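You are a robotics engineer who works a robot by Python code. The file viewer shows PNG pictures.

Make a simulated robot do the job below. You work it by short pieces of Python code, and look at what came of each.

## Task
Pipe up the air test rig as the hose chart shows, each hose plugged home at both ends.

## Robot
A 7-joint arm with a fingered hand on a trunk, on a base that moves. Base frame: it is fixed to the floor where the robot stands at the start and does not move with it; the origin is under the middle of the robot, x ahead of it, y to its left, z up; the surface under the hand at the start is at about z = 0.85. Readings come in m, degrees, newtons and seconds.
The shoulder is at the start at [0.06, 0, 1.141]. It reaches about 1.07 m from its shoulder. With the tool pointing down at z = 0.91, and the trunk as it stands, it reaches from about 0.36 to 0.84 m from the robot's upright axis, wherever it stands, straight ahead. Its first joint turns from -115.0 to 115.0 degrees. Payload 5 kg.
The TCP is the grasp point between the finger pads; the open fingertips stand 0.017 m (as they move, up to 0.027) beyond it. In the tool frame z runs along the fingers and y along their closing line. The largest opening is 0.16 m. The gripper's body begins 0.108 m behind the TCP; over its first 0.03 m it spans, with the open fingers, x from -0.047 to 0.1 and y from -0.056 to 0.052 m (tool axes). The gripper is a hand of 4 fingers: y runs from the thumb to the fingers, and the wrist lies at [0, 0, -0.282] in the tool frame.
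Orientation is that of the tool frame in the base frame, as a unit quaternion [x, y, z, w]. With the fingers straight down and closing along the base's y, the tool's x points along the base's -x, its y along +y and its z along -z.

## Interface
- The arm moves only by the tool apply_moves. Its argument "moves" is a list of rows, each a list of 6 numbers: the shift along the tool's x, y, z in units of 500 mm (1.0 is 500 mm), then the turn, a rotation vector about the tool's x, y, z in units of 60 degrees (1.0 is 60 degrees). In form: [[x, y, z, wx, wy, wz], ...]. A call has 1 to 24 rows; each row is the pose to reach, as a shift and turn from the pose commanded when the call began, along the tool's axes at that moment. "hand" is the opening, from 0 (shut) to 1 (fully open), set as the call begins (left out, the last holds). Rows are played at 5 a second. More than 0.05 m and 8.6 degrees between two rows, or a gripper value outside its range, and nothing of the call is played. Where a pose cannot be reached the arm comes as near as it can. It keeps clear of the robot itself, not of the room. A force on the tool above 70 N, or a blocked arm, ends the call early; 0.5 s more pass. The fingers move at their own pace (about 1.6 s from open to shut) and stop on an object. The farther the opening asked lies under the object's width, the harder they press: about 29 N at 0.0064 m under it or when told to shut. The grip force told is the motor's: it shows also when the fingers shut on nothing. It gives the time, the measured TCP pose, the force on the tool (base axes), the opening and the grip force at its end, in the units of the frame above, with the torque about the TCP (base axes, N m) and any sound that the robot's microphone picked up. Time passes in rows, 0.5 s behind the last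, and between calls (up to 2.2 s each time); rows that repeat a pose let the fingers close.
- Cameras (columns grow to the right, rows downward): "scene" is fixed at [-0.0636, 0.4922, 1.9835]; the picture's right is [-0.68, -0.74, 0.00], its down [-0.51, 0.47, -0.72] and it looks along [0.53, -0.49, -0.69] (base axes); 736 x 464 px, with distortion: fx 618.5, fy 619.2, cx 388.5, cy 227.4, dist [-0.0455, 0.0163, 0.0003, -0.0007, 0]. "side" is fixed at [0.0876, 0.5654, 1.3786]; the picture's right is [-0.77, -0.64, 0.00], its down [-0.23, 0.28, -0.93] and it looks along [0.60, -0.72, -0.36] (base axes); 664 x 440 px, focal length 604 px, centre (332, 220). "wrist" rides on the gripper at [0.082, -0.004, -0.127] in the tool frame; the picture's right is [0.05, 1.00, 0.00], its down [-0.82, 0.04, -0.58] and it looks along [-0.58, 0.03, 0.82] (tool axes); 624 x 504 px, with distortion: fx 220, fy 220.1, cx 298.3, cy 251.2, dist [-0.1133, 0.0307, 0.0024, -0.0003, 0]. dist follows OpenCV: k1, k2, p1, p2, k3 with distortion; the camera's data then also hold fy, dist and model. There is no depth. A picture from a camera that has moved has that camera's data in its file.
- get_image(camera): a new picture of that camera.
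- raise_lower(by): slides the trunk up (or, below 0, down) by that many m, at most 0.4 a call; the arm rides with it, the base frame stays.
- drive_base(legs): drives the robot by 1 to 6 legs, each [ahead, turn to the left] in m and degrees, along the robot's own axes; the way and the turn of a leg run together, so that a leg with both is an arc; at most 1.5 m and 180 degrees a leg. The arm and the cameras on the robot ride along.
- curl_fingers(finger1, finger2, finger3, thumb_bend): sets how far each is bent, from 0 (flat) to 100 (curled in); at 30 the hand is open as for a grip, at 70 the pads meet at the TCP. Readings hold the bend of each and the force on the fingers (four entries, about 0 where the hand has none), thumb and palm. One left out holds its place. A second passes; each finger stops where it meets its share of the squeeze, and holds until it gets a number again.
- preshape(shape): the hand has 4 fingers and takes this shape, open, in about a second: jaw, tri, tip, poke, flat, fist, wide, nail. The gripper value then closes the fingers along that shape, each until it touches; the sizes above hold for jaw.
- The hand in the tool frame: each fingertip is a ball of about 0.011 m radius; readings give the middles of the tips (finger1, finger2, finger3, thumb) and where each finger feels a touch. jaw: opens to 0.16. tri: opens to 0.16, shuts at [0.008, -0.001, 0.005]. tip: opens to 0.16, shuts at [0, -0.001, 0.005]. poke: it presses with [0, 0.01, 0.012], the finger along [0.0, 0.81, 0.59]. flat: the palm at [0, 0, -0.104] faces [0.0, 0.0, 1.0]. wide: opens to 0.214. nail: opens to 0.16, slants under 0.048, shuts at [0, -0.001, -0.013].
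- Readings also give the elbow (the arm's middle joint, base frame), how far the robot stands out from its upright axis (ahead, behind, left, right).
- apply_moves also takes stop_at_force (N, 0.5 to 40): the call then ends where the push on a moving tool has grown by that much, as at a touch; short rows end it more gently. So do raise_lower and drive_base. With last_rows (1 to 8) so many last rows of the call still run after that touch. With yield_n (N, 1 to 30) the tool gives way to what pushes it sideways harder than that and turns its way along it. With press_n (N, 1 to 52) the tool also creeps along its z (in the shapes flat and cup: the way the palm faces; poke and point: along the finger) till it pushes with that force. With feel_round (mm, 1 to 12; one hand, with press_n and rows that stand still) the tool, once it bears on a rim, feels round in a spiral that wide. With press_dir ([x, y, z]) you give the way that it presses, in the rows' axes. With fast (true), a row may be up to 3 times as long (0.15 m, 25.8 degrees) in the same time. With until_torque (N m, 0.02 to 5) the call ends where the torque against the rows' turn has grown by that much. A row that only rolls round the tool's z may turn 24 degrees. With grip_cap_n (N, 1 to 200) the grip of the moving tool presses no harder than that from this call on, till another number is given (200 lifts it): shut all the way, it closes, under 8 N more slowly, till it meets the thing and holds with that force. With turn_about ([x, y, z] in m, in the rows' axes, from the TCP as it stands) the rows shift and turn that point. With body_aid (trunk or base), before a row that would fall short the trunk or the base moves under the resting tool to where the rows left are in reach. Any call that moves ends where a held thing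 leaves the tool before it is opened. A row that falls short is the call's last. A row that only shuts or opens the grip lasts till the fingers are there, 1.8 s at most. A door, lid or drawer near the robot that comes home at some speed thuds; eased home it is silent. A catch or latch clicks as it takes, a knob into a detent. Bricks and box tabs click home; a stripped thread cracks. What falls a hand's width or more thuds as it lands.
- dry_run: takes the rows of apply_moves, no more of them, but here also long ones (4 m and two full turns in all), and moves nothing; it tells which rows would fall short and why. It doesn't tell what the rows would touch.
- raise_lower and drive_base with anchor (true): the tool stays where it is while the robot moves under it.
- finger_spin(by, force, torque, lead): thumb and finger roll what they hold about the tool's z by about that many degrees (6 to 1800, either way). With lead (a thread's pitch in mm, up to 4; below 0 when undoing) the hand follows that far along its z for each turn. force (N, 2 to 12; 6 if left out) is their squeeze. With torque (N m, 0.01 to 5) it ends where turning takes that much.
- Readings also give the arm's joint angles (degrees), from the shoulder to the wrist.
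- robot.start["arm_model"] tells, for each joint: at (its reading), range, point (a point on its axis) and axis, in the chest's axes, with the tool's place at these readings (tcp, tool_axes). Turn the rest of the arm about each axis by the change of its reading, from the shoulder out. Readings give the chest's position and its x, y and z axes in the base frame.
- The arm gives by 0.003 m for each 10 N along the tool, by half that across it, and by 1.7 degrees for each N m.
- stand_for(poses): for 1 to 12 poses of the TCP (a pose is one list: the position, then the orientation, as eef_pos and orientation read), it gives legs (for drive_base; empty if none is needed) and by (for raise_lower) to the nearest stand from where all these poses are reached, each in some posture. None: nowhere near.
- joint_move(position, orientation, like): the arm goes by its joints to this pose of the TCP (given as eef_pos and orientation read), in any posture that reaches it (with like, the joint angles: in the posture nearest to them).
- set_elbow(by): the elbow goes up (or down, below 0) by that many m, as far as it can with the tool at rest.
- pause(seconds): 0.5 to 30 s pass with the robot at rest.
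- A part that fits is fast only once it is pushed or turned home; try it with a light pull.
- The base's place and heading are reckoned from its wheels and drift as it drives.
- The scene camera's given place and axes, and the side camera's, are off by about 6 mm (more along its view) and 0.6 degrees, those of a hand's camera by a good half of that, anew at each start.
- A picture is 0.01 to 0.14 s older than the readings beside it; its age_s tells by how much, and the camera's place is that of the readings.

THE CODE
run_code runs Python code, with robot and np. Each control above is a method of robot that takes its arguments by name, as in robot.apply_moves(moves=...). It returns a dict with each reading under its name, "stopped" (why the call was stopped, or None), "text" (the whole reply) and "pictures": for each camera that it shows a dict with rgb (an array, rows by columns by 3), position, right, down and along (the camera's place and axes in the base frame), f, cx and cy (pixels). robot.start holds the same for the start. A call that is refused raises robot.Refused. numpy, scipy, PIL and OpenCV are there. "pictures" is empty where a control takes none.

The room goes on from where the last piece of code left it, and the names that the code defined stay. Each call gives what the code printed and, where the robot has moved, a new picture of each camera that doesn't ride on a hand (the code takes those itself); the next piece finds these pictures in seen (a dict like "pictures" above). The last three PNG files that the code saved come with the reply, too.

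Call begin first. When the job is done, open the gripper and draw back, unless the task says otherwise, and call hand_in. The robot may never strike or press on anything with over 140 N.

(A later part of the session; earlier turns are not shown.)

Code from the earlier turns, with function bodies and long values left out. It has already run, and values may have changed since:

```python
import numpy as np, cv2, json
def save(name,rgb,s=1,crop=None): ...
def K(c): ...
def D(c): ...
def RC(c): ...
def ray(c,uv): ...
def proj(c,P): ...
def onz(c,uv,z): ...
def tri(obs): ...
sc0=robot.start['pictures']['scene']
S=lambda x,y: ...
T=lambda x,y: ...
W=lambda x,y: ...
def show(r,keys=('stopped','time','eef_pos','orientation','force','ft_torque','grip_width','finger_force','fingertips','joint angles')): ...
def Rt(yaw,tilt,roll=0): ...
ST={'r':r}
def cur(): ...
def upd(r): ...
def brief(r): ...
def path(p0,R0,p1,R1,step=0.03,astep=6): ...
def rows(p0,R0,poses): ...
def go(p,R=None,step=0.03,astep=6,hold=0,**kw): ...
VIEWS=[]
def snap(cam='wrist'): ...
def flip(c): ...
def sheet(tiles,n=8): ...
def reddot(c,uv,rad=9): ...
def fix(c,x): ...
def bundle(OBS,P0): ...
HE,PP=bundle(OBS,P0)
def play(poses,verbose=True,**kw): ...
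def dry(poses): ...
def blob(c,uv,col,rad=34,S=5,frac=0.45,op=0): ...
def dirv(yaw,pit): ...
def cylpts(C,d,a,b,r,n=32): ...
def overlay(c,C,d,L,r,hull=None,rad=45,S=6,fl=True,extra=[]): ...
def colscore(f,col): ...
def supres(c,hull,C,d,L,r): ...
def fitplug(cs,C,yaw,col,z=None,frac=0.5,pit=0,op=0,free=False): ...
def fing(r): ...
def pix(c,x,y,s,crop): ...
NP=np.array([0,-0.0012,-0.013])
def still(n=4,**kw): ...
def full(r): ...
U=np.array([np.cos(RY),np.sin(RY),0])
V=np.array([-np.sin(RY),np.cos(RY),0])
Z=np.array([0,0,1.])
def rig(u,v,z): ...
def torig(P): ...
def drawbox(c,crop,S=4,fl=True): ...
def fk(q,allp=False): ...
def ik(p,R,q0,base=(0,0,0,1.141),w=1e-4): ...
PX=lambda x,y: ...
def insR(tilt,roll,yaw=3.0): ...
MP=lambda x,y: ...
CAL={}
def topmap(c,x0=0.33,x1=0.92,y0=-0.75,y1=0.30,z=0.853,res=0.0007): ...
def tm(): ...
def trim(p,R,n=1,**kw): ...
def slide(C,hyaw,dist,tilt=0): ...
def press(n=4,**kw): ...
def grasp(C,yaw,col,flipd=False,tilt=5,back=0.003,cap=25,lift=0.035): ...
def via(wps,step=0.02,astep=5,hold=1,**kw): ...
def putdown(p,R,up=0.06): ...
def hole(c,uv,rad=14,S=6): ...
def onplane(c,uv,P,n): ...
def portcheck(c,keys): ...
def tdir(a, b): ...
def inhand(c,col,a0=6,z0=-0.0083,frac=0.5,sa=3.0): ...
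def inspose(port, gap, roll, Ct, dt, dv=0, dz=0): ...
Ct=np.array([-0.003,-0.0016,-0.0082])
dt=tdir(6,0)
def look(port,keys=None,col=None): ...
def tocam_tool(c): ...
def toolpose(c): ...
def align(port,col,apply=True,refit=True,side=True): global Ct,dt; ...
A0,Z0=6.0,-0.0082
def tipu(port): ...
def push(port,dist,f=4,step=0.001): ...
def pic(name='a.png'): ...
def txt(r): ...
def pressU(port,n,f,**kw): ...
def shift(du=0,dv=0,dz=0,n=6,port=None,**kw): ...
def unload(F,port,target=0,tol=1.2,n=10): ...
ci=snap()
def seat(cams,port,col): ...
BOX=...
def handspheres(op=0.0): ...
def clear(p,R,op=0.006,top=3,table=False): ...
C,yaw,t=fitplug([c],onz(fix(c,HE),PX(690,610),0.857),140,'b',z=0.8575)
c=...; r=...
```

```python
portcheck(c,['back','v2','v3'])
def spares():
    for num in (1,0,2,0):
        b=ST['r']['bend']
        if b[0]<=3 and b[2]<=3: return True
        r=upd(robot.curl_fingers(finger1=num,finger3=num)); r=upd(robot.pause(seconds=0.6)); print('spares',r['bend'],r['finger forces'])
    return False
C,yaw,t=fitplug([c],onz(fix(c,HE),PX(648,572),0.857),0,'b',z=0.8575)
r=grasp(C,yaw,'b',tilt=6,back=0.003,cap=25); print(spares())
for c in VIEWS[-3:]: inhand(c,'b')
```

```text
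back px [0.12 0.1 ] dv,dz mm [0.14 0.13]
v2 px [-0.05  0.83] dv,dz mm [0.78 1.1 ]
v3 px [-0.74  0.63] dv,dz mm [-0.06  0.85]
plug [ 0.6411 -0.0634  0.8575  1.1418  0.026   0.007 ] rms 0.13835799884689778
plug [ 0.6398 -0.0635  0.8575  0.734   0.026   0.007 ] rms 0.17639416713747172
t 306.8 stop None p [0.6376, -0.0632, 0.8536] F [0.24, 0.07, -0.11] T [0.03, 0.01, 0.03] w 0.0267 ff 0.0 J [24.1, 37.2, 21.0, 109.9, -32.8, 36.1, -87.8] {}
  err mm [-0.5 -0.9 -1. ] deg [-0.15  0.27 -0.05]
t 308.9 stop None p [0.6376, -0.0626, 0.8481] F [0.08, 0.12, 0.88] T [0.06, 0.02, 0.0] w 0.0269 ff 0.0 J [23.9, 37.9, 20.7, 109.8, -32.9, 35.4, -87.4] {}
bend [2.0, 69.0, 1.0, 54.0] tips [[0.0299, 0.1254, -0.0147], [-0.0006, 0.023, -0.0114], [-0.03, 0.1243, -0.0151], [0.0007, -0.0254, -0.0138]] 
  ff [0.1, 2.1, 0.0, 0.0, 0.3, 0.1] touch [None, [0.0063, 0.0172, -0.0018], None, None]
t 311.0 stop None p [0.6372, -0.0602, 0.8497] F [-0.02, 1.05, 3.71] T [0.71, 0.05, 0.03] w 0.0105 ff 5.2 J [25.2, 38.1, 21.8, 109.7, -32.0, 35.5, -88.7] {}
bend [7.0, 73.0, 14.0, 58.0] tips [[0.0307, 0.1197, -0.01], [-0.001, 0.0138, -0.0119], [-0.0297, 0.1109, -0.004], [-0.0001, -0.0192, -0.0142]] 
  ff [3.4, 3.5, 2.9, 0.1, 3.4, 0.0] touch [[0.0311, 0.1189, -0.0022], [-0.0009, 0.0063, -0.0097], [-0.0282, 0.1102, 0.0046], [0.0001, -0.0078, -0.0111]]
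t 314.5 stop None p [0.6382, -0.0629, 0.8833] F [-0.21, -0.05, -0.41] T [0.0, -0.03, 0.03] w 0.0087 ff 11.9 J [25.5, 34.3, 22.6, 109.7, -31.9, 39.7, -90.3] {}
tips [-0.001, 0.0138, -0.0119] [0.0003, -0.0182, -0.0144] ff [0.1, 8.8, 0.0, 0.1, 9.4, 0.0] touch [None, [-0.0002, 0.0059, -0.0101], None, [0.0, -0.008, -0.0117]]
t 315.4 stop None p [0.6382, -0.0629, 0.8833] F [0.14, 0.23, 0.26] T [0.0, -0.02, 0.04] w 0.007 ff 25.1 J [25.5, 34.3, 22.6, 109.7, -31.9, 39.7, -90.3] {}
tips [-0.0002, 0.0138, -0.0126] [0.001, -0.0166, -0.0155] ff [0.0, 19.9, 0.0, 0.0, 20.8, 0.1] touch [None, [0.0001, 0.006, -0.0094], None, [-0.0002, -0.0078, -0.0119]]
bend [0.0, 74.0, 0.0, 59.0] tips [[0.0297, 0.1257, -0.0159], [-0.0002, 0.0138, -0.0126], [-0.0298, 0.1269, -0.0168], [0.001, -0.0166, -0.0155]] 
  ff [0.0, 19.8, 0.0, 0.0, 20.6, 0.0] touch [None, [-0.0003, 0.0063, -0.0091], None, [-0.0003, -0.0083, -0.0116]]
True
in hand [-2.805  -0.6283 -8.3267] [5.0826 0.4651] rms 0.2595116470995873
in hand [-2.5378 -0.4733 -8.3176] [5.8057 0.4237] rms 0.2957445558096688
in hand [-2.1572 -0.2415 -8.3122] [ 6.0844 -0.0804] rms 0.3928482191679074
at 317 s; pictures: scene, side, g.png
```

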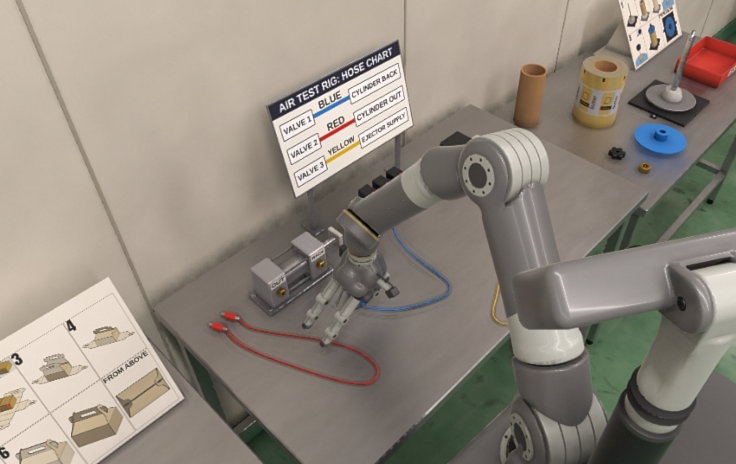

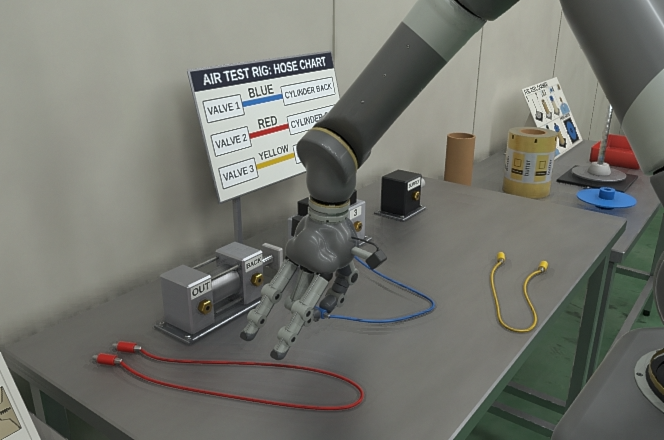

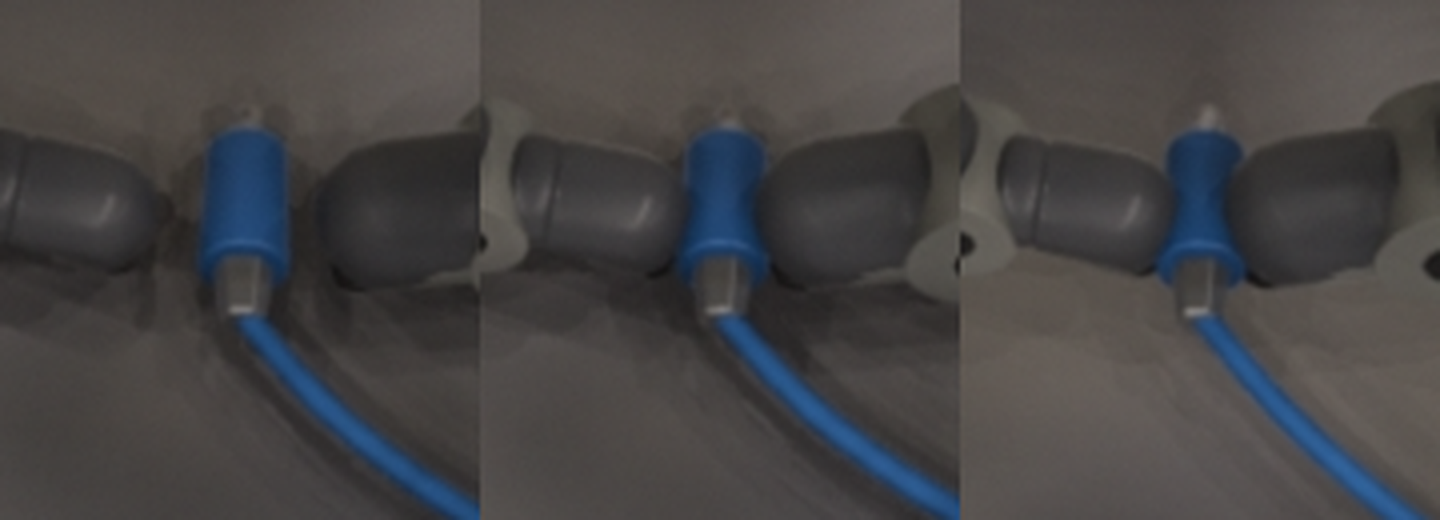

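```python
# bias check on the seated plug of valve 1
for c in VIEWS:
    p,R=toolpose(c)
    if np.linalg.norm(p-[0.772,-0.276,0.894])<0.009:
        try: Cx,dx,_=inhand(c,'b',a0=6,z0=-0.0082,sa=0.7)
        except Exception as ex: continue
        e=p+R@(Cx+dx*0.023)-PP['v1']; print(c['id'],np.round([e@U*1e3,e@V*1e3,e[2]*1e3],1),np.round(np.degrees([(R@dx)@V,(R@dx)[2]]),1))
def bring(port,col,roll):
    global Ct,dt
    Ct,dt,_=inhand(snap(),col,a0=A0,z0=Z0,sa=0.7)
    p,R=inspose(port,0.06,roll,Ct,dt); r=go(p,R,step=0.015,astep=4)
    if r.get('bad'): return
    ST['cmd']=cur()
    p,R=inspose(port,0.02,roll,Ct,dt); print(clear(p,R,table=True)); r=go(p,R,step=0.008,hold=3)
    if r.get('bad'): return
    e=align(port,col)
    go(ST['cmd'][0]-V*e[1]-Z*e[2]+U*(-e[0]-0.011),step=0.004,hold=3)
    return align(port,col)
e=bring('back','b',31); full(ST['r'])
```

```text
in hand [-2.6424 -1.0852 -8.2472] [ 5.9021 -0.0989] rms 0.39675917545475964
49 [0.7 0.2 0.9] [-0.2  0.4]
in hand [-2.4154 -1.0748 -8.2419] [ 5.9108 -0.4366] rms 0.4592068252858156
50 [0.5 0.3 0.9] [-0.5  0.3]
in hand [-1.5985 -0.5362 -8.2251] [5.9811 2.2282] rms 0.4565887732861554
51 [ 2.9 -0.1  2.2] [2.7 2. ]
in hand [-1.7254 -0.4894 -8.2295] [5.9693 1.7942] rms 0.48557225188306186
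52 [3.1 0.  1.9] [2.2 1.8]
in hand [-1.208  -0.5563 -8.2192] [6.0014 1.6928] rms 0.46375118588278436
53 [2.8 0.6 3. ] [2.2 1.6]
in hand [-0.5475 -0.5436 -8.1969] [6.0735 1.3396] rms 0.48921656685739756
54 [5.9 1.  2.9] [1.8 1.3]
in hand [-0.3298 -0.4666 -8.2107] [6.0338 1.2854] rms 0.561974389636836
55 [8.5 0.1 2.6] [1.6 1.4]
in hand [-1.003  -0.8869 -8.2233] [5.9909 0.4811] rms 0.5178722623751681
56 [7.4 0.4 2.9] [1.  1.1]
in hand [-1.2043 -0.6428 -8.204 ] [ 6.0252 -0.9661] rms 0.23330337775195845
57 [ 7.5 -0.1  2.7] [-0.3  0.6]
in hand [-2.2222 -0.2611 -8.215 ] [ 5.9948 -0.1135] rms 0.39293864954903684
t 319.1 stop None p [0.6947, -0.0676, 0.8921] F [-0.2, -0.3, -0.2] T [0.01, -0.03, -0.01] w 0.131 ff 20.4 J [48.2, 54.4, 41.4, 88.9, -18.2, 60.5, -125.5] {}
  err mm [-0.1  0.3 -0.8] deg [0.09 0.27 0.18]
[(20.7, 'table', 'th'), (27.0, 'cyl', 'f3'), (33.9, 'nut_back', 'th')]
t 320.9 stop None p [0.7336, -0.0657, 0.8921] F [0.03, -0.12, -0.29] T [-0.01, 0.01, 0.02] w 0.131 ff 20.4 J [44.0, 57.9, 40.4, 80.3, -19.9, 64.3, -125.6] {}
  err mm [-1.2  0.1 -0.8] deg [ 0.1  -0.4  -0.01]
in hand [-2.2714 -0.0911 -8.2353] [ 5.9281 -1.0823] rms 0.40741182497125156
hole px off [ 0.33 -1.19]
tip-hole u,v,z mm [-19.9   -0.62   0.73] dir v,z deg [-0.79 -0.09]
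t 322.2 stop None p [0.7421, -0.0643, 0.891] F [-0.28, 0.06, 0.09] T [-0.01, 0.02, -0.01] w 0.131 ff 19.9 J [43.0, 58.7, 40.1, 78.3, -20.3, 65.2, -125.6] {}
  err mm [-1.5  0.5 -1.2] deg [ 0.1  -0.4  -0.01]
in hand [-2.3548 -0.0884 -8.2365] [ 5.926  -1.1144] rms 0.3759340887180575
hole px off [ 0.22 -2.05]
tip-hole u,v,z mm [-10.98   0.3   -0.32] dir v,z deg [-0.86 -0.08]
bend [0.0, 74.0, 0.0, 59.0] tips [[0.0297, 0.1257, -0.0159], [-0.0002, 0.0138, -0.0126], [-0.0298, 0.1269, -0.0168], [0.001, -0.0166, -0.0155]] 
  ff [0.1, 19.6, 0.1, 0.0, 20.3, 0.0] touch [None, [-0.0002, 0.0059, -0.0103], None, [-0.0002, -0.0083, -0.011]]
at 322 s; pictures: scene, side, t.png
```

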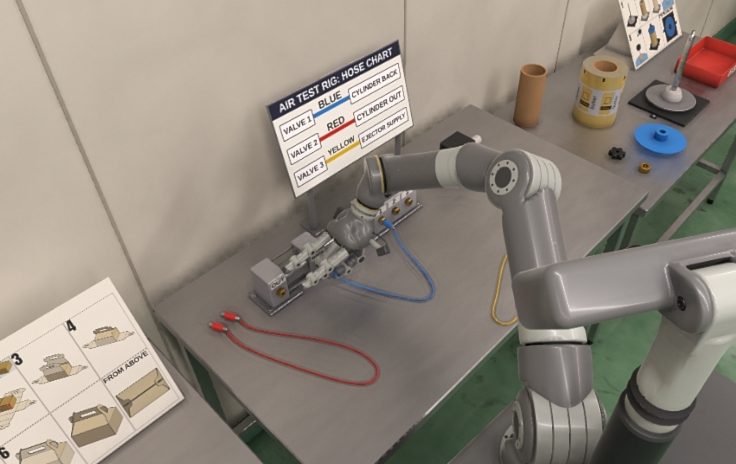

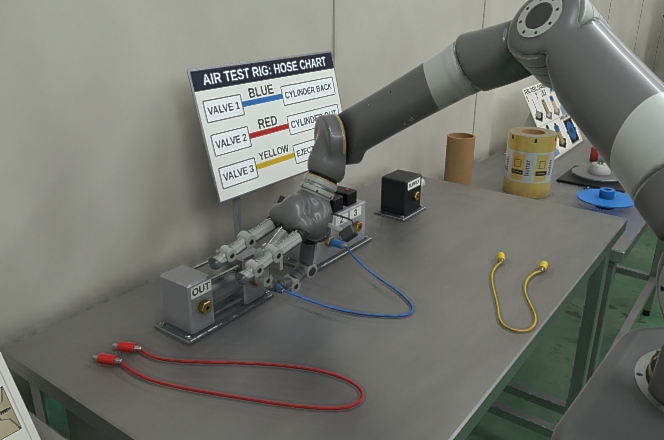

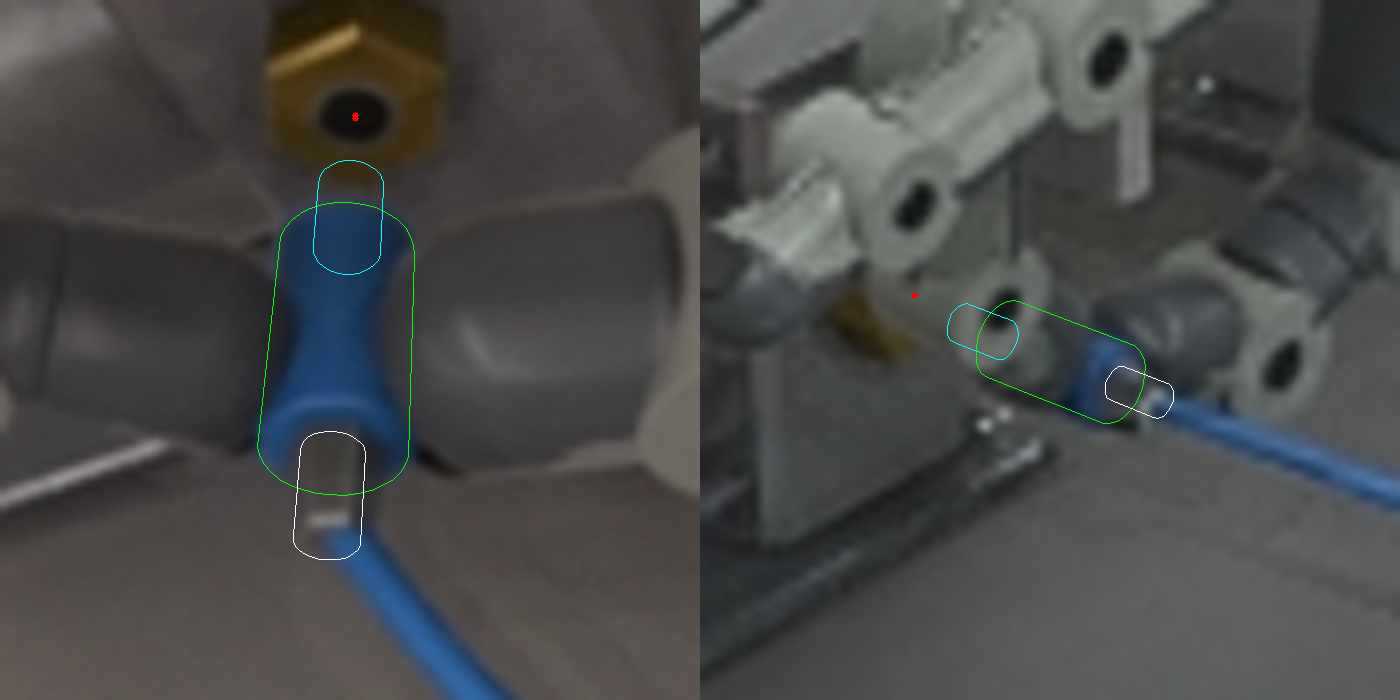

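```python
def shift(du=0,dv=0,dz=0,n=4,port=None,**kw):
    p0,R0=ST['cmd']; p1=p0+(U*du+V*dv+Z*dz)*1e-3
    r=upd(robot.apply_moves(moves=rows(p0,R0,[(p1,R0)]*n),**kw)); ST['cmd']=(p1,R0)
    if r['stopped']: print(r['stopped']); ST['cmd']=cur()
    F=np.array(r.get('mean force',r['force'])); F=np.array([F@U,F@V,F[2]])
    extra=[l for l in r['text'].split('\n') if 'hear' in l]
    if extra: ST['heard']=extra
    ff=r['finger forces']
    print('d',np.round([du,dv,dz],1),'F',np.round(F,1),'tip',tipu(port) if port else '',ff if max(ff[0],ff[2],ff[5])>0.5 else '',extra or ''); return F
BIAS=1.6
def feed(port,e,nmax=24,fmax=17):
    ST['heard']=None
    up=-ST['cmd'][1][:,2]
    F=shift(-e[0]*1e3-5,-e[1]*1e3+BIAS*(up@V),-e[2]*1e3+BIAS*up[2],port=port)
    for i in range(nmax):
        g=lambda f: 0 if abs(f)<0.6 else float(np.clip(f*0.22,-.6,.6))
        F=shift(1.0,g(F[1]),g(F[2]),port=port)
        ff=ST['r']['finger forces']
        if ST['heard'] or F[0]<-fmax or max(ff[0],ff[2],ff[5])>1.5 or ST['r']['stopped']: break
        if F[0]<-7 and tipu(port)[0]<1.5: print('on the rim?'); break
    return F
F=feed('back',e); pic();
```

```text
d [ 6.  -1.1  1.7] F [-0.1 -0.2  0. ] tip [-6.1 -0.3  0.5]  
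d [1. 0. 0.] F [ 0.3  0.1 -0.4] tip [-5.6 -1.1  0.9]  
d [1. 0. 0.] F [ 0.1  0.1 -0.3] tip [-3.3 -0.7  1.6]  
d [1. 0. 0.] F [-0.5  0.2 -0.7] tip [-1.5  0.3  0.7]  
d [ 1.   0.  -0.2] F [-0.4  0.2  0.2] tip [-1.4  0.2  0.5]  
d [1. 0. 0.] F [-2.1  0.5 -0.1] tip [-0.3 -0.5  1. ]  
d [1. 0. 0.] F [-3.5  0.  -0.2] tip [-0.8 -1.   1.6]  
d [1. 0. 0.] F [-3.9  0.2 -0.2] tip [-0.5 -0.9  1.5]  
d [1. 0. 0.] F [-5.8 -0.1  0.2] tip [ 1.6 -1.3  0.7]  
d [1. 0. 0.] F [-5.6  0.  -0.4] tip [ 2.1 -0.6  1.8]  
d [1. 0. 0.] F [-5.9  0.2  0.1] tip [ 2.1 -0.6  1.8]  
d [1. 0. 0.] F [-8.8 -0.   0.4] tip [ 3.9 -0.4  1.4]  
d [1. 0. 0.] F [-9.2  0.1 -0.7] tip [ 4.2 -0.5  1.6]  
d [ 1.   0.  -0.2] F [-11.8   0.2   0.1] tip [ 4.3 -1.9  1.6]  
d [1. 0. 0.] F [-13.4   0.3   0.4] tip [ 4.5 -1.9  1.5]  
d [1. 0. 0.] F [-14.4  -0.1  -0.2] tip [ 4.7 -0.2  2.2]  
d [1. 0. 0.] F [-12.2  -0.3   0.4] tip [ 6.2 -1.4  1.2]  
d [1. 0. 0.] F [-11.9  -0.2   0.8] tip [ 7.8 -1.1  1.1]  ['heard: snap']
at 338 s; pictures: scene, side, a.png
```

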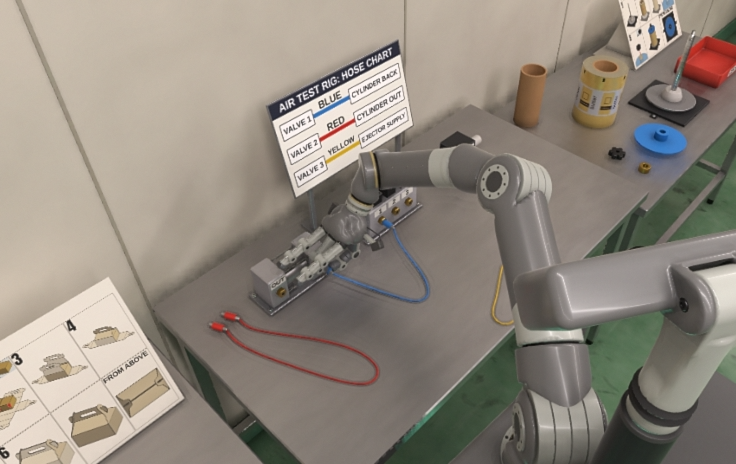

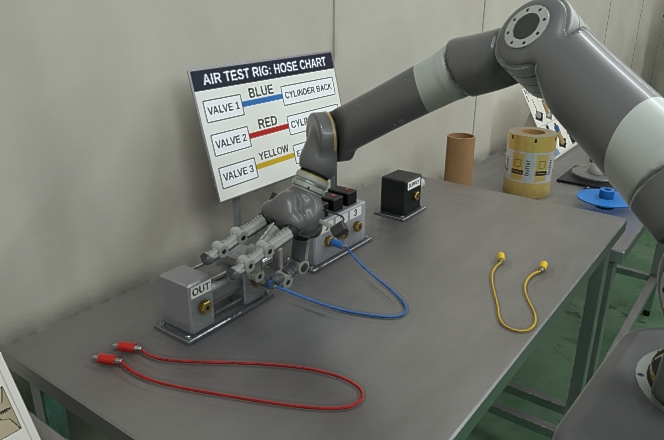

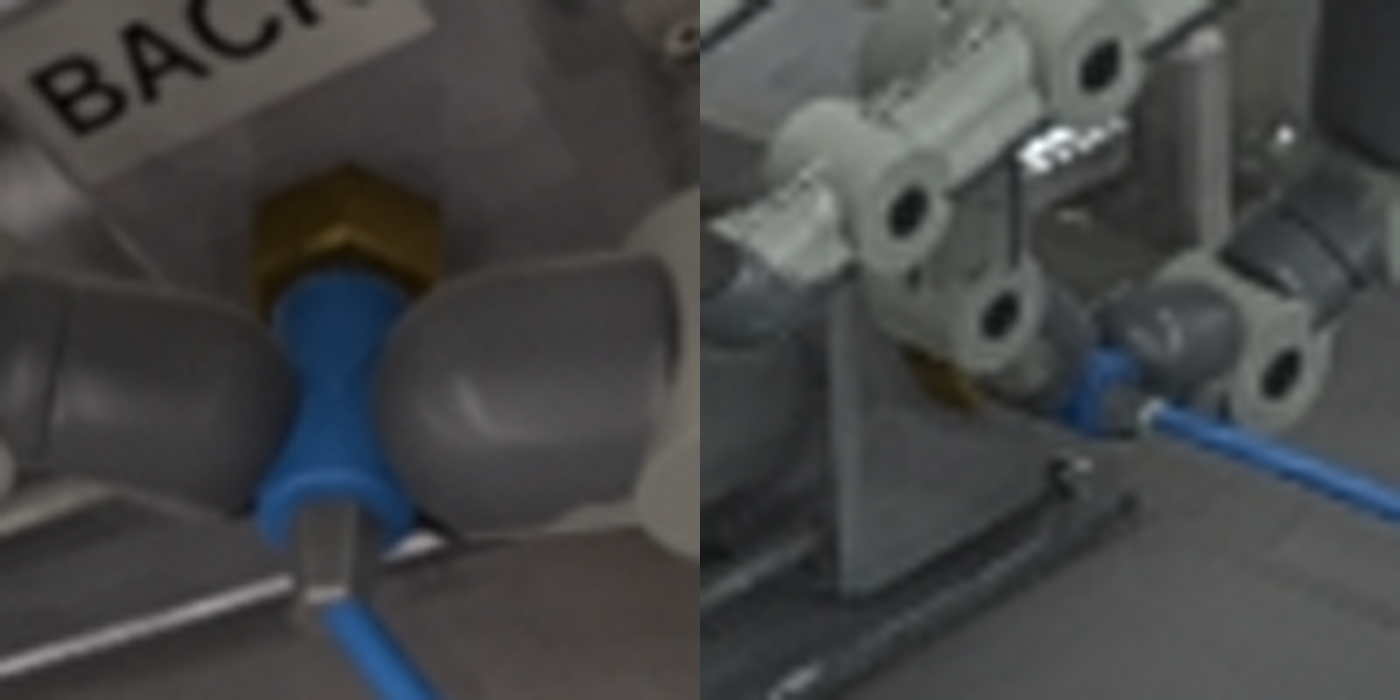

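```python
def finish(port,F,opening=0.16,fhome=20):
    for i in range(7):
        if F[0]<-fhome: break
        F=shift(1.0,port=port)
        ff=ST['r']['finger forces']
        if max(ff[0],ff[2],ff[5])>1.5: break
    F=unload(F,port); F=unload(F,port,target=4,n=3); F=unload(F,port)
    r=upd(robot.apply_moves(moves=[[0]*6]*4,hand=opening)); txt(r); pic()
def withdraw(up=0.035,back=0.015):
    p0,R0=ST['cmd']=cur()
    for t in (0.3,0.6,1): print(clear(p0+t*(-R0[:,2]*up-U*back),R0,top=2))
    r=go(p0-R0[:,2]*up-U*back,step=0.004,stop_at_force=4)
    if r.get('bad'): return r
    return go(ST['cmd'][0]-U*0.04+Z*0.03,step=0.012,hold=1)
finish('back',F); r=withdraw()
```

```text
d [1. 0. 0.] F [-11.7  -0.1   0.7] tip [ 9.1 -0.6  2. ]  
d [1. 0. 0.] F [-13.1  -0.2   0.8] tip [ 9.6 -0.6  2. ]  
d [1. 0. 0.] F [-17.2   0.    1.1] tip [10.  -1.9  1. ]  
d [1. 0. 0.] F [-17.9  -0.1   1.1] tip [10.  -2.   1.1]  
d [1. 0. 0.] F [-21.    0.    1.6] tip [10.2 -2.   0.9]  
d [-2.5  0.   0.3] F [-14.4  -0.2  -0.8] tip [10.1 -2.   1.2]  
d [-2.5 -0.  -0.2] F [-10.2  -0.4   0.4] tip [ 9.9 -2.   1.1]  
d [-2.5 -0.1  0.1] F [-1.8 -0.1  0.2] tip [ 9.5 -1.9  1.2]  
d [-0.5 -0.   0. ] F [-1.2  0.6  0.3] tip [ 9.  -0.4  1.2]  
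d [-1.5  0.1  0.1] F [ 3.2 -0.1 -0.2] tip [ 8.8 -0.3  1.3]  
d [ 1. -0. -0.] F [ 2.1 -0.9  0.1] tip [ 8.8 -0.2  1.2]  
d [ 0.6 -0.2  0. ] F [ 0.3 -0.4  0.4] tip [ 8.9 -0.2  1.2]  
['time: 351.0', 'eef_pos: [0.7636, -0.0643, 0.8939]', 'force: [-0.1, -0.5, -0.4]', 'mean force: [-0.12, 0.03, 0.44]', 'ft_torque: [-0.04, -0.04, -0.04]', 'finger_force: 0.0', 'finger forces: [0.0, 0.0, 0.0, 0.0, 0.0, 0.0]']
[(14.0, 'nut_back', 'f2'), (21.6, 'cyl', 'th')]
[(22.1, 'nut_back', 'th'), (27.9, 'cyl', 'th')]
[(33.8, 'nut_back', 'th'), (36.8, 'cyl', 'f2')]
t 353.4 stop None p [0.7458, -0.0827, 0.9249] F [-0.3, 0.2, 0.2] T [0.0, -0.01, 0.0] w 0.0263 ff 0.1 J [44.0, 56.9, 40.4, 75.9, -21.2, 70.5, -127.7] {}
  err mm [0.1 0.6 1.3] deg [0. 0. 0.]
t 355.1 stop None p [0.7056, -0.0867, 0.9551] F [-1.4, -0.5, 0.0] T [0.0, 0.0, 0.03] w 0.0263 ff 0.0 J [49.2, 50.3, 42.6, 84.9, -18.9, 68.8, -128.0] {}
  err mm [-0.2 -1.3  1.5] deg [0. 0. 0.]
at 355 s; pictures: scene, side, a.png
```

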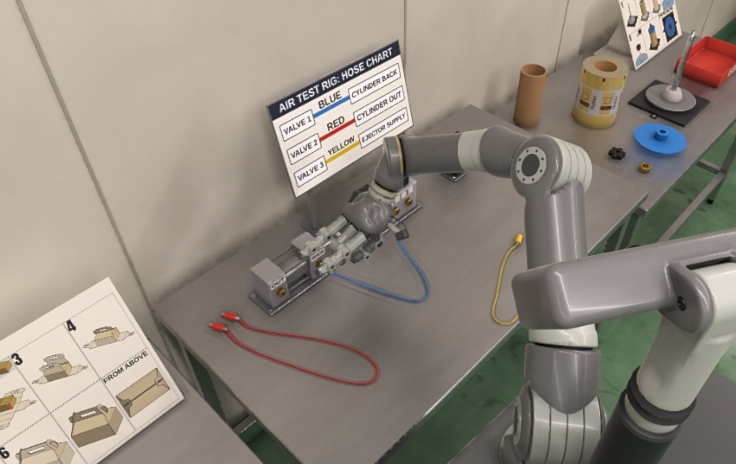

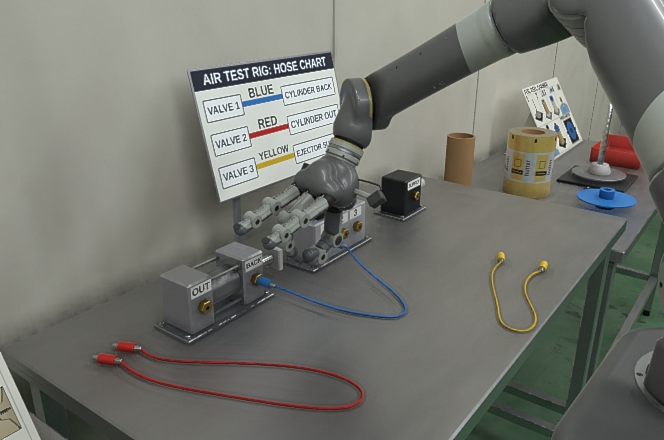

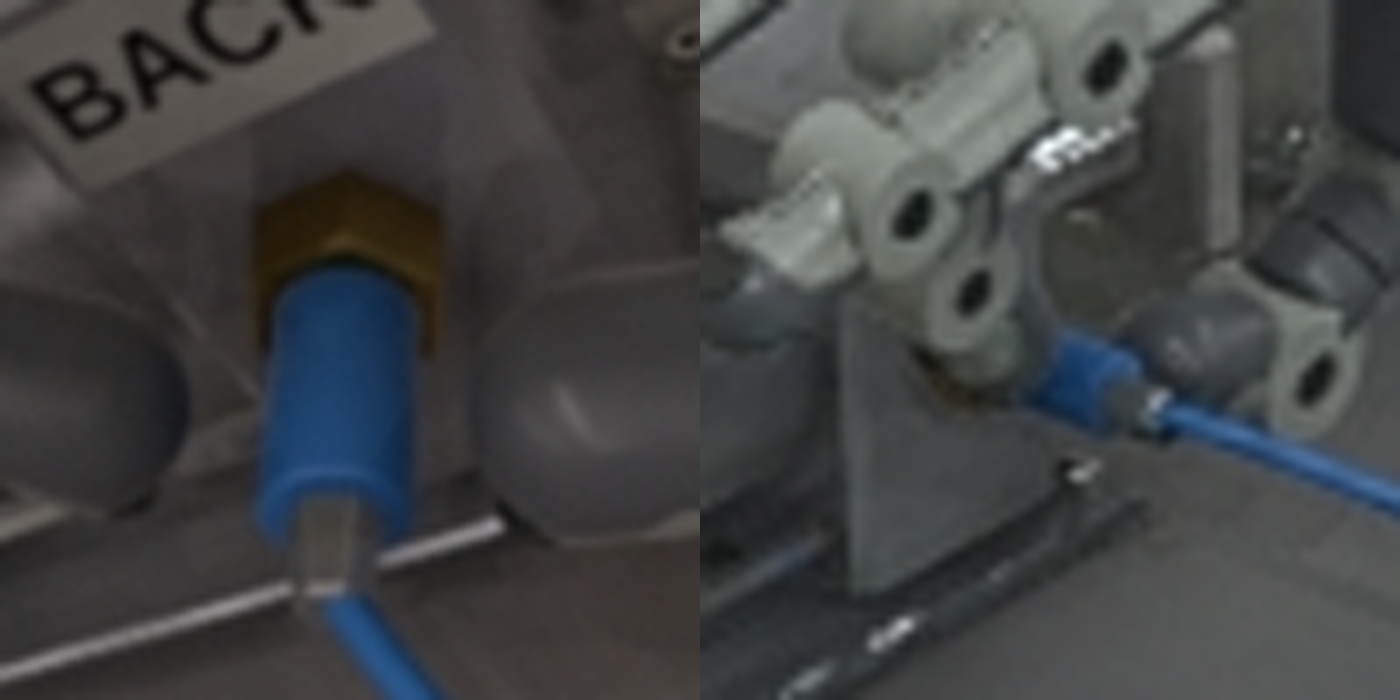

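```python
r=via([([0.68,-0.02,0.99],Rt(3,10)),([0.72,0.12,0.96],Rt(10,15))],hold=3); cA=snap()
print(clear([0.79,0.15,0.93],Rt(15,15)))
r=go([0.79,0.15,0.93],Rt(15,15),hold=3,step=0.015); cB=snap()
save('a.png',flip(cA),2); save('b.png',flip(cB),2)
```

```text
t 358.7 stop None p [0.721, 0.12, 0.962] F [0.33, 0.39, 0.12] T [-0.02, 0.01, 0.01] w 0.0262 ff 0.1 J [11.2, 34.1, 29.5, 98.8, -39.0, 44.8, -79.8] {}
  err mm [1. 0. 2.] deg [-0.24  0.1  -0.31]
[(5.9, 'cyl', 'th'), (39.7, 'nut_out', 'th'), (77.5, 'cplate', 'th')]
t 360.6 stop None p [0.7908, 0.1487, 0.9302] F [-0.05, -0.23, 0.07] T [-0.01, 0.0, -0.02] w 0.0262 ff 0.0 J [6.6, 46.2, 28.5, 82.6, -42.3, 50.3, -87.2] {}
  err mm [ 0.8 -1.3  0.2] deg [-0.34  0.36 -0.44]
at 361 s; pictures: scene, side, a.png, b.png
```

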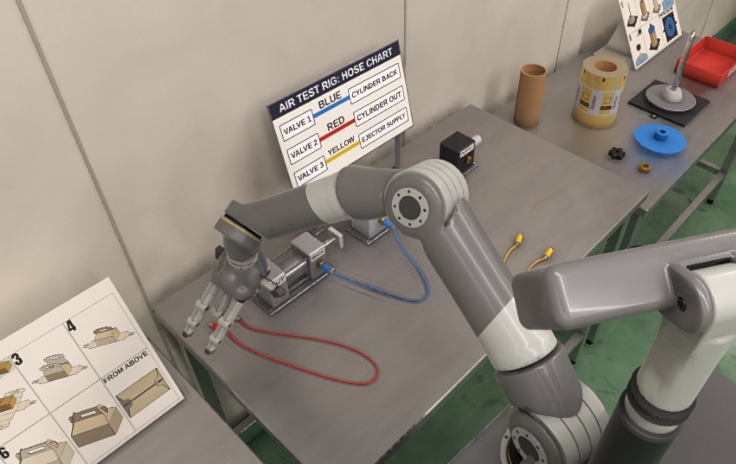

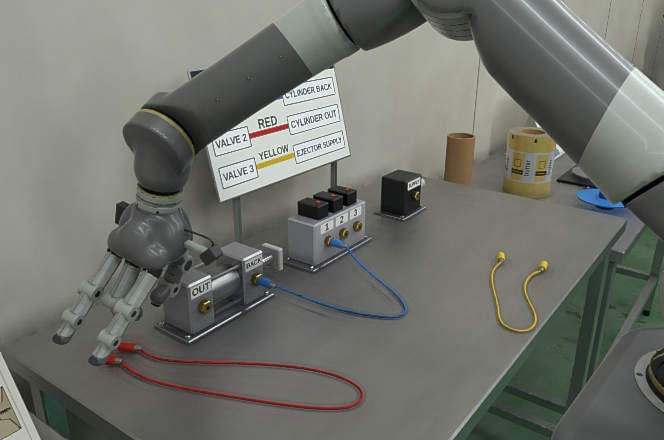

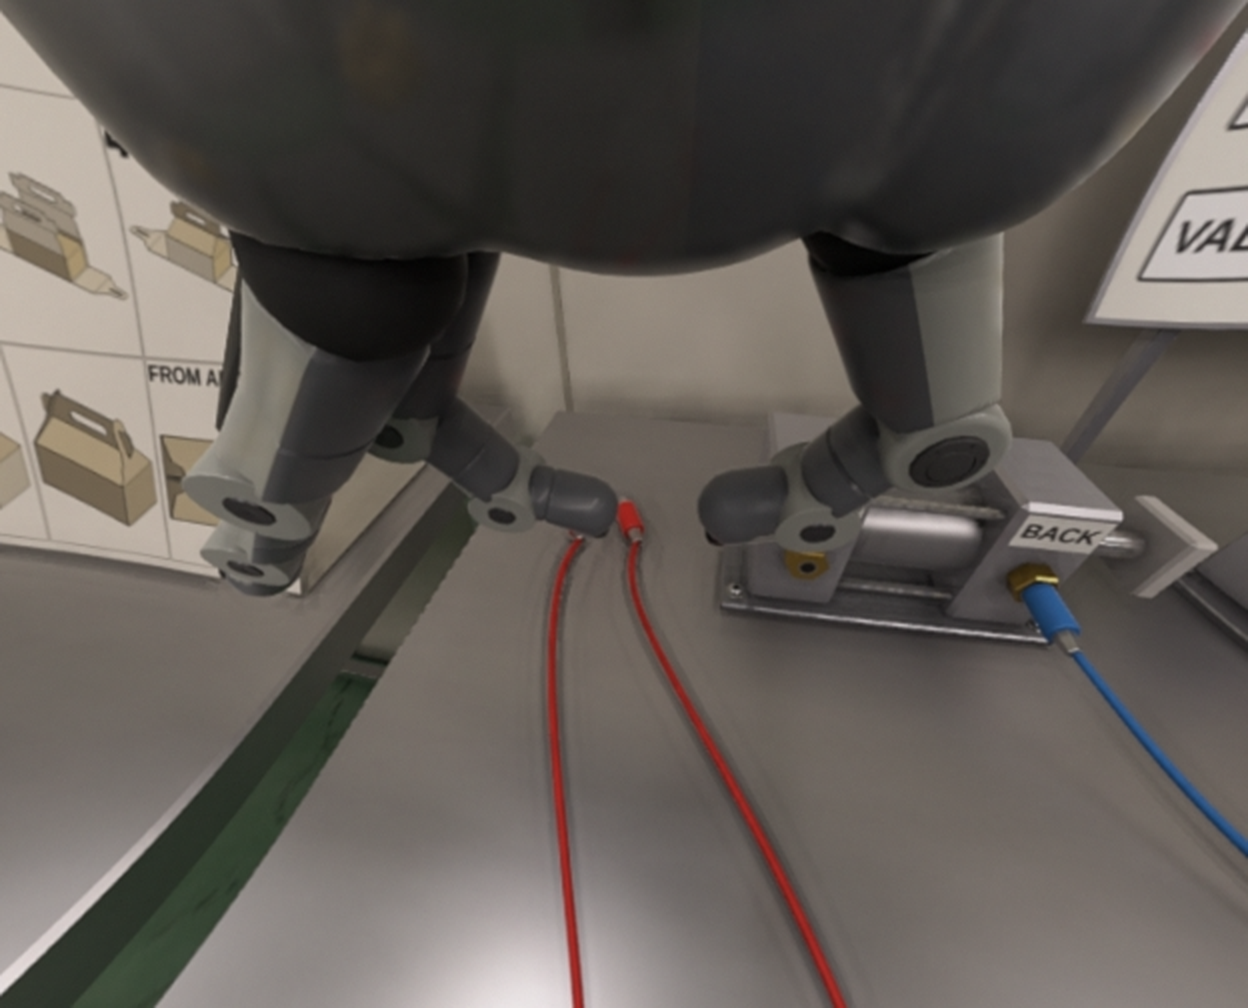

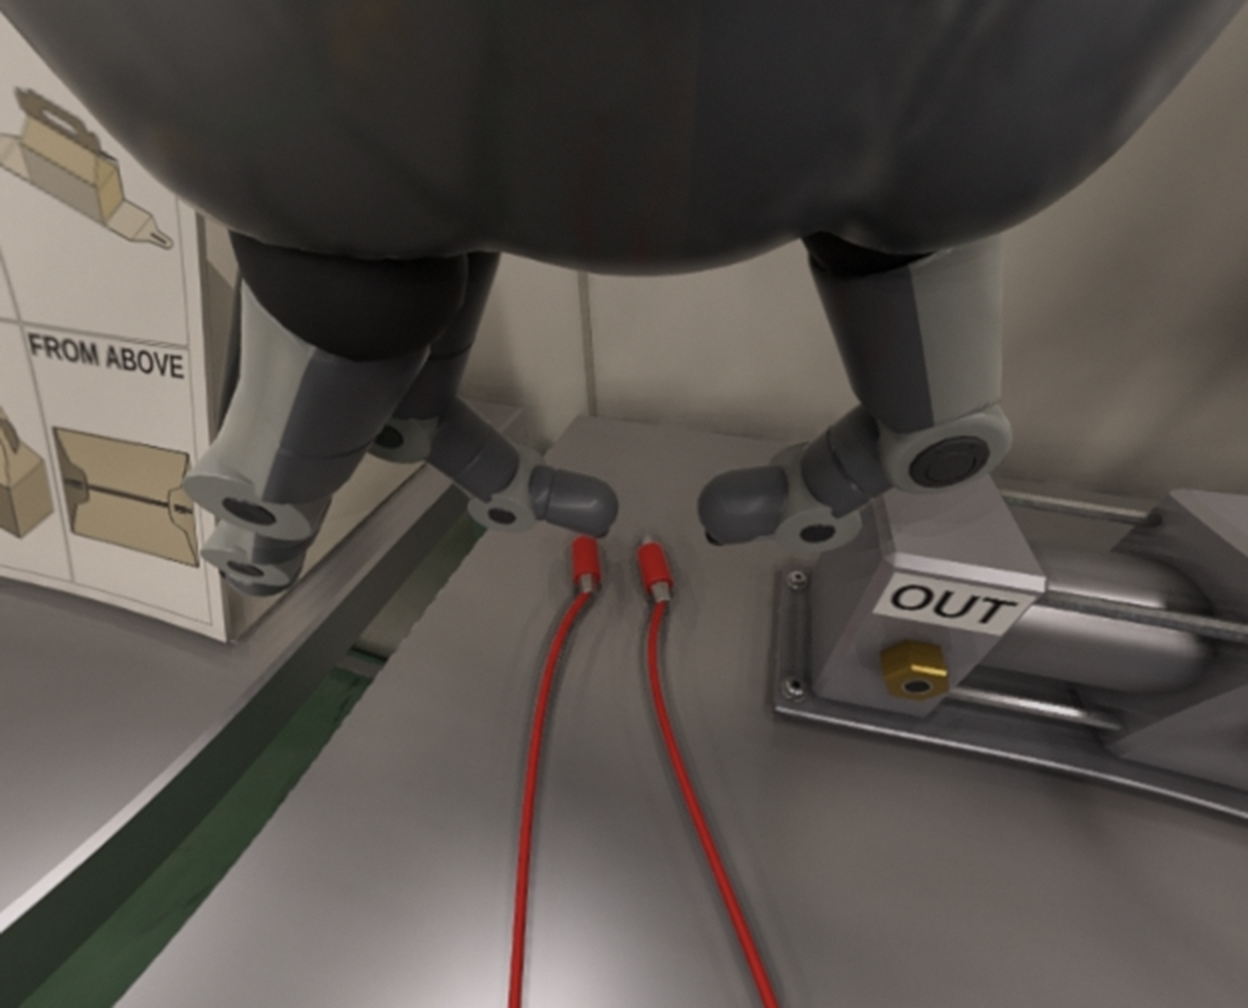

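```python
fA,fB=fix(cA,HE),fix(cB,HE); fs=fix(sc0,CAL['scene'])
print('sign bottom',*tri([(fA,PX(300,594)),(fB,PX(226,640)),(fs,(184,399))]))
print('nb corner',*tri([(fA,PX(511,411)),(fB,PX(524,407))]))
print('edge',onz(fB,PX(578,417),0.85),onz(fB,PX(300,770),0.85))
print('sign top',onplane(fs,(108,278),tri([(fA,PX(300,594)),(fB,PX(226,640)),(fs,(184,399))])[0],V))
r1,yr1,t1=fitplug([cB],onz(fB,PX(655,567),0.857),25,'r',z=0.8575)
r2,yr2,t2=fitplug([cB],onz(fB,PX(586,560),0.857),25,'r',z=0.8575)
save('t.png',np.hstack(t1+t2))
for C,y in [(r1,yr1),(r2,yr2)]:
    R=Rt(y,6); print(clear(np.r_[C[:2],0.862]-R@NP,R))
```

```text
sign bottom [0.7183 0.3499 0.8539] [array([0.5, 0.1]), array([-0.1, -2.4]), array([-0.8, -0.8])]
nb corner [0.9897 0.3354 0.8442] [array([0.3, 1.5]), array([-0.2, -1.8])]
edge [0.9842 0.2782 0.85  ] [0.6893 0.2682 0.85  ]
sign top [0.8652 0.3576 1.1111]
plug [ 0.8332  0.1635  0.8575 28.7588  0.026   0.007 ] rms 0.12324729884902827
plug [ 0.8266  0.2009  0.8575 26.9002  0.026   0.007 ] rms 0.11398866340541478
[(4.2, 'cyl', 'th'), (13.9, 'cplate', 'th'), (54.4, 'nut_out', 'cam')]
[(37.9, 'cyl', 'th'), (43.1, 'cplate', 'th'), (82.1, 'nut_out', 'th')]
at 361 s; pictures: t.png
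```

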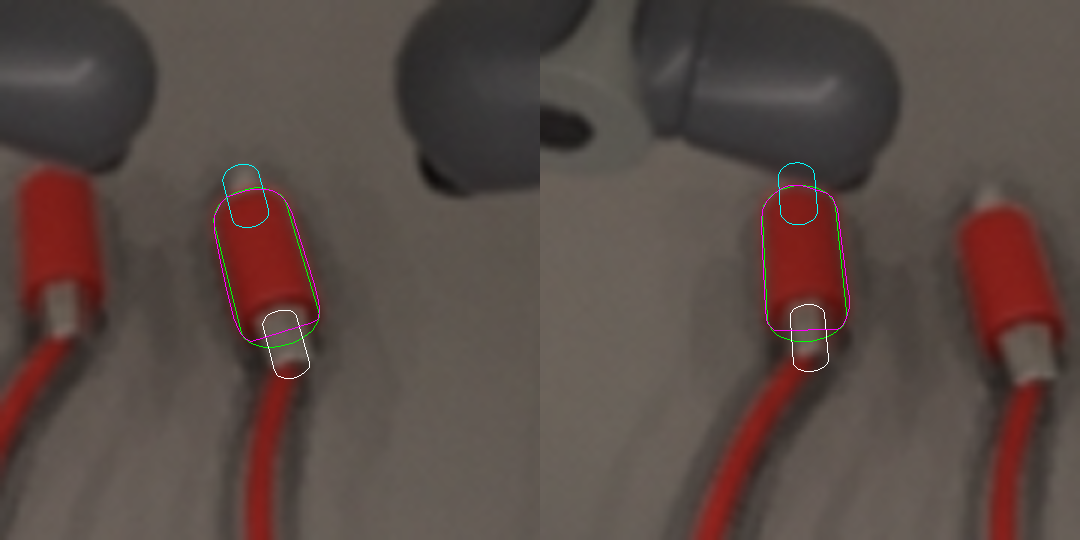

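```python
R=Rt(-50,0,0.7)
r=via([([0.72,0.13,0.97],Rt(10,12)),([0.55,0.06,0.95],Rt(-30,0)),([0.49,0.03,0.90],R)],hold=3)
c=snap(); save('a.png',flip(c),2)
```

```text
t 365.4 stop None p [0.4892, 0.0305, 0.9021] F [-0.13, -0.15, -0.08] T [0.01, 0.01, 0.01] w 0.0262 ff 0.0 J [13.3, 18.2, 19.0, 131.7, -19.9, 36.0, -34.9] {}
  err mm [-0.8  0.5  2.1] deg [-0.08  0.24 -0.31]
at 365 s; pictures: scene, side, a.png
```

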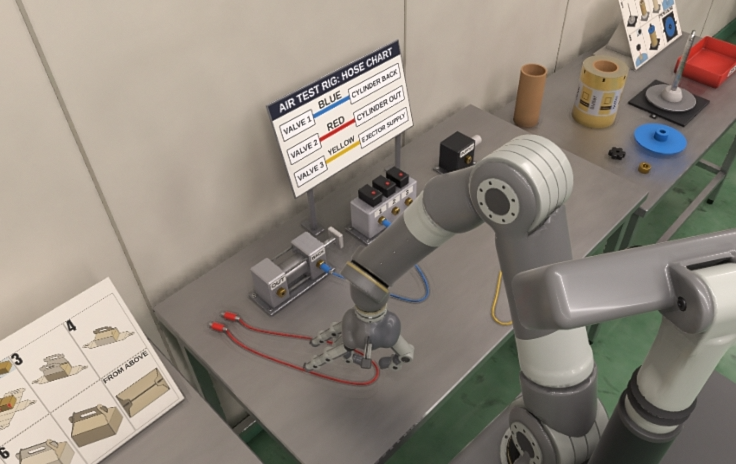

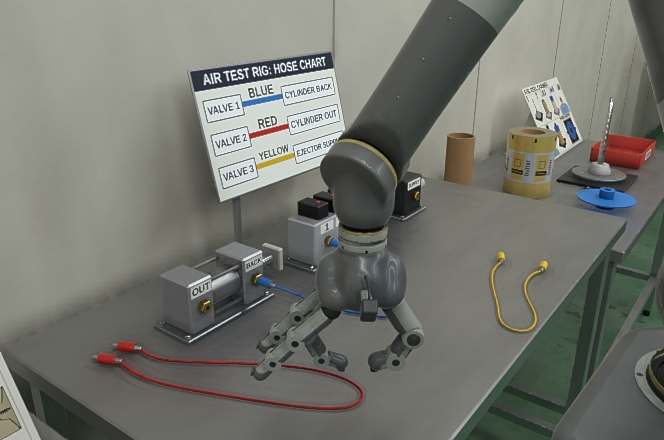

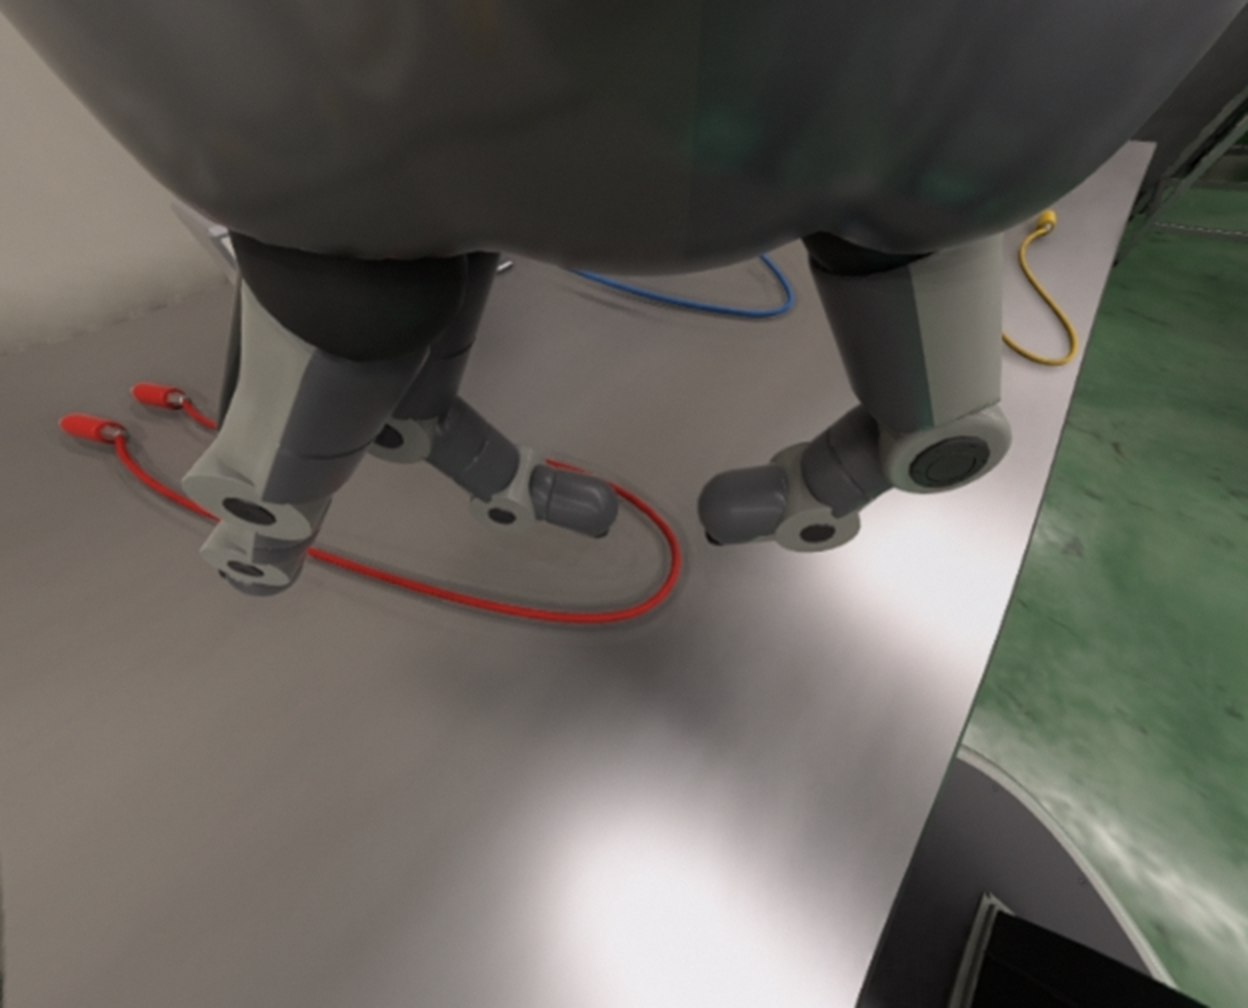

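```python
L=onz(fix(c,HE),PX(676,560),0.852); print(L)
p=np.r_[L[:2],0.858]
go(p,R,step=0.01,hold=1); trim(p,R)
r=press(9,press_n=2); brief(r); full(r)
z=ST['cmd'][0][2]+0.0006
r=go([p[0]-0.045,p[1]-0.045,z],Rt(-46,0,0.7),step=0.005,hold=1); full(r)
c=snap(); save('a.png',flip(c),2)
```

```text
[0.4924 0.0149 0.852 ]
t 366.8 stop None p [0.4917, 0.0154, 0.8596] F [-0.1, 0.6, -0.2] T [-0.05, 0.0, 0.02] w 0.0262 ff 0.0 J [12.5, 24.4, 15.9, 131.8, -21.8, 29.0, -31.9] {}
  err mm [-0.7  0.5  1.6] deg [-0.08  0.24 -0.31]
t 367.5 stop None p [0.4936, 0.015, 0.8573] F [0.22, 0.05, -0.25] T [0.04, 0.01, -0.01] w 0.0262 ff 0.1 J [12.6, 24.7, 15.8, 131.5, -22.1, 28.9, -32.3] {}
  err mm [ 1.2  0.1 -0.7] deg [0.02 0.19 0.2 ]
t 369.6 stop None p [0.4924, 0.0148, 0.8505] F [-0.17, 0.14, -0.07] T [-0.03, -0.01, 0.02] w 0.0262 ff 0.1 J [12.2, 25.4, 15.4, 131.6, -22.3, 28.0, -31.7] {}
bend [1.0, 69.0, 1.0, 54.0] tips [[0.03, 0.1248, -0.0148], [-0.0004, 0.0229, -0.0119], [-0.0303, 0.1247, -0.0156], [0.0005, -0.0263, -0.0136]] 
  ff [0.0, 0.0, 0.1, 0.0, 0.1, 0.0] touch None
t 372.6 stop None p [0.4481, -0.0299, 0.8538] F [0.1, -1.0, -0.2] T [0.06, 0.03, 0.01] w 0.0262 ff 0.0 J [20.9, 21.4, 16.6, 139.3, -21.9, 23.0, -40.2] {}
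  err mm [0.7 0.2 2.7] deg [ 0.03 -0.34  0.1 ]
bend [1.0, 69.0, 1.0, 54.0] tips [[0.03, 0.1248, -0.0148], [-0.0004, 0.0229, -0.0119], [-0.0303, 0.1247, -0.0156], [0.0005, -0.0263, -0.0136]] 
  ff [0.0, 0.0, 0.0, 0.0, 0.1, 0.1] touch None
at 373 s; pictures: scene, side, a.png
```

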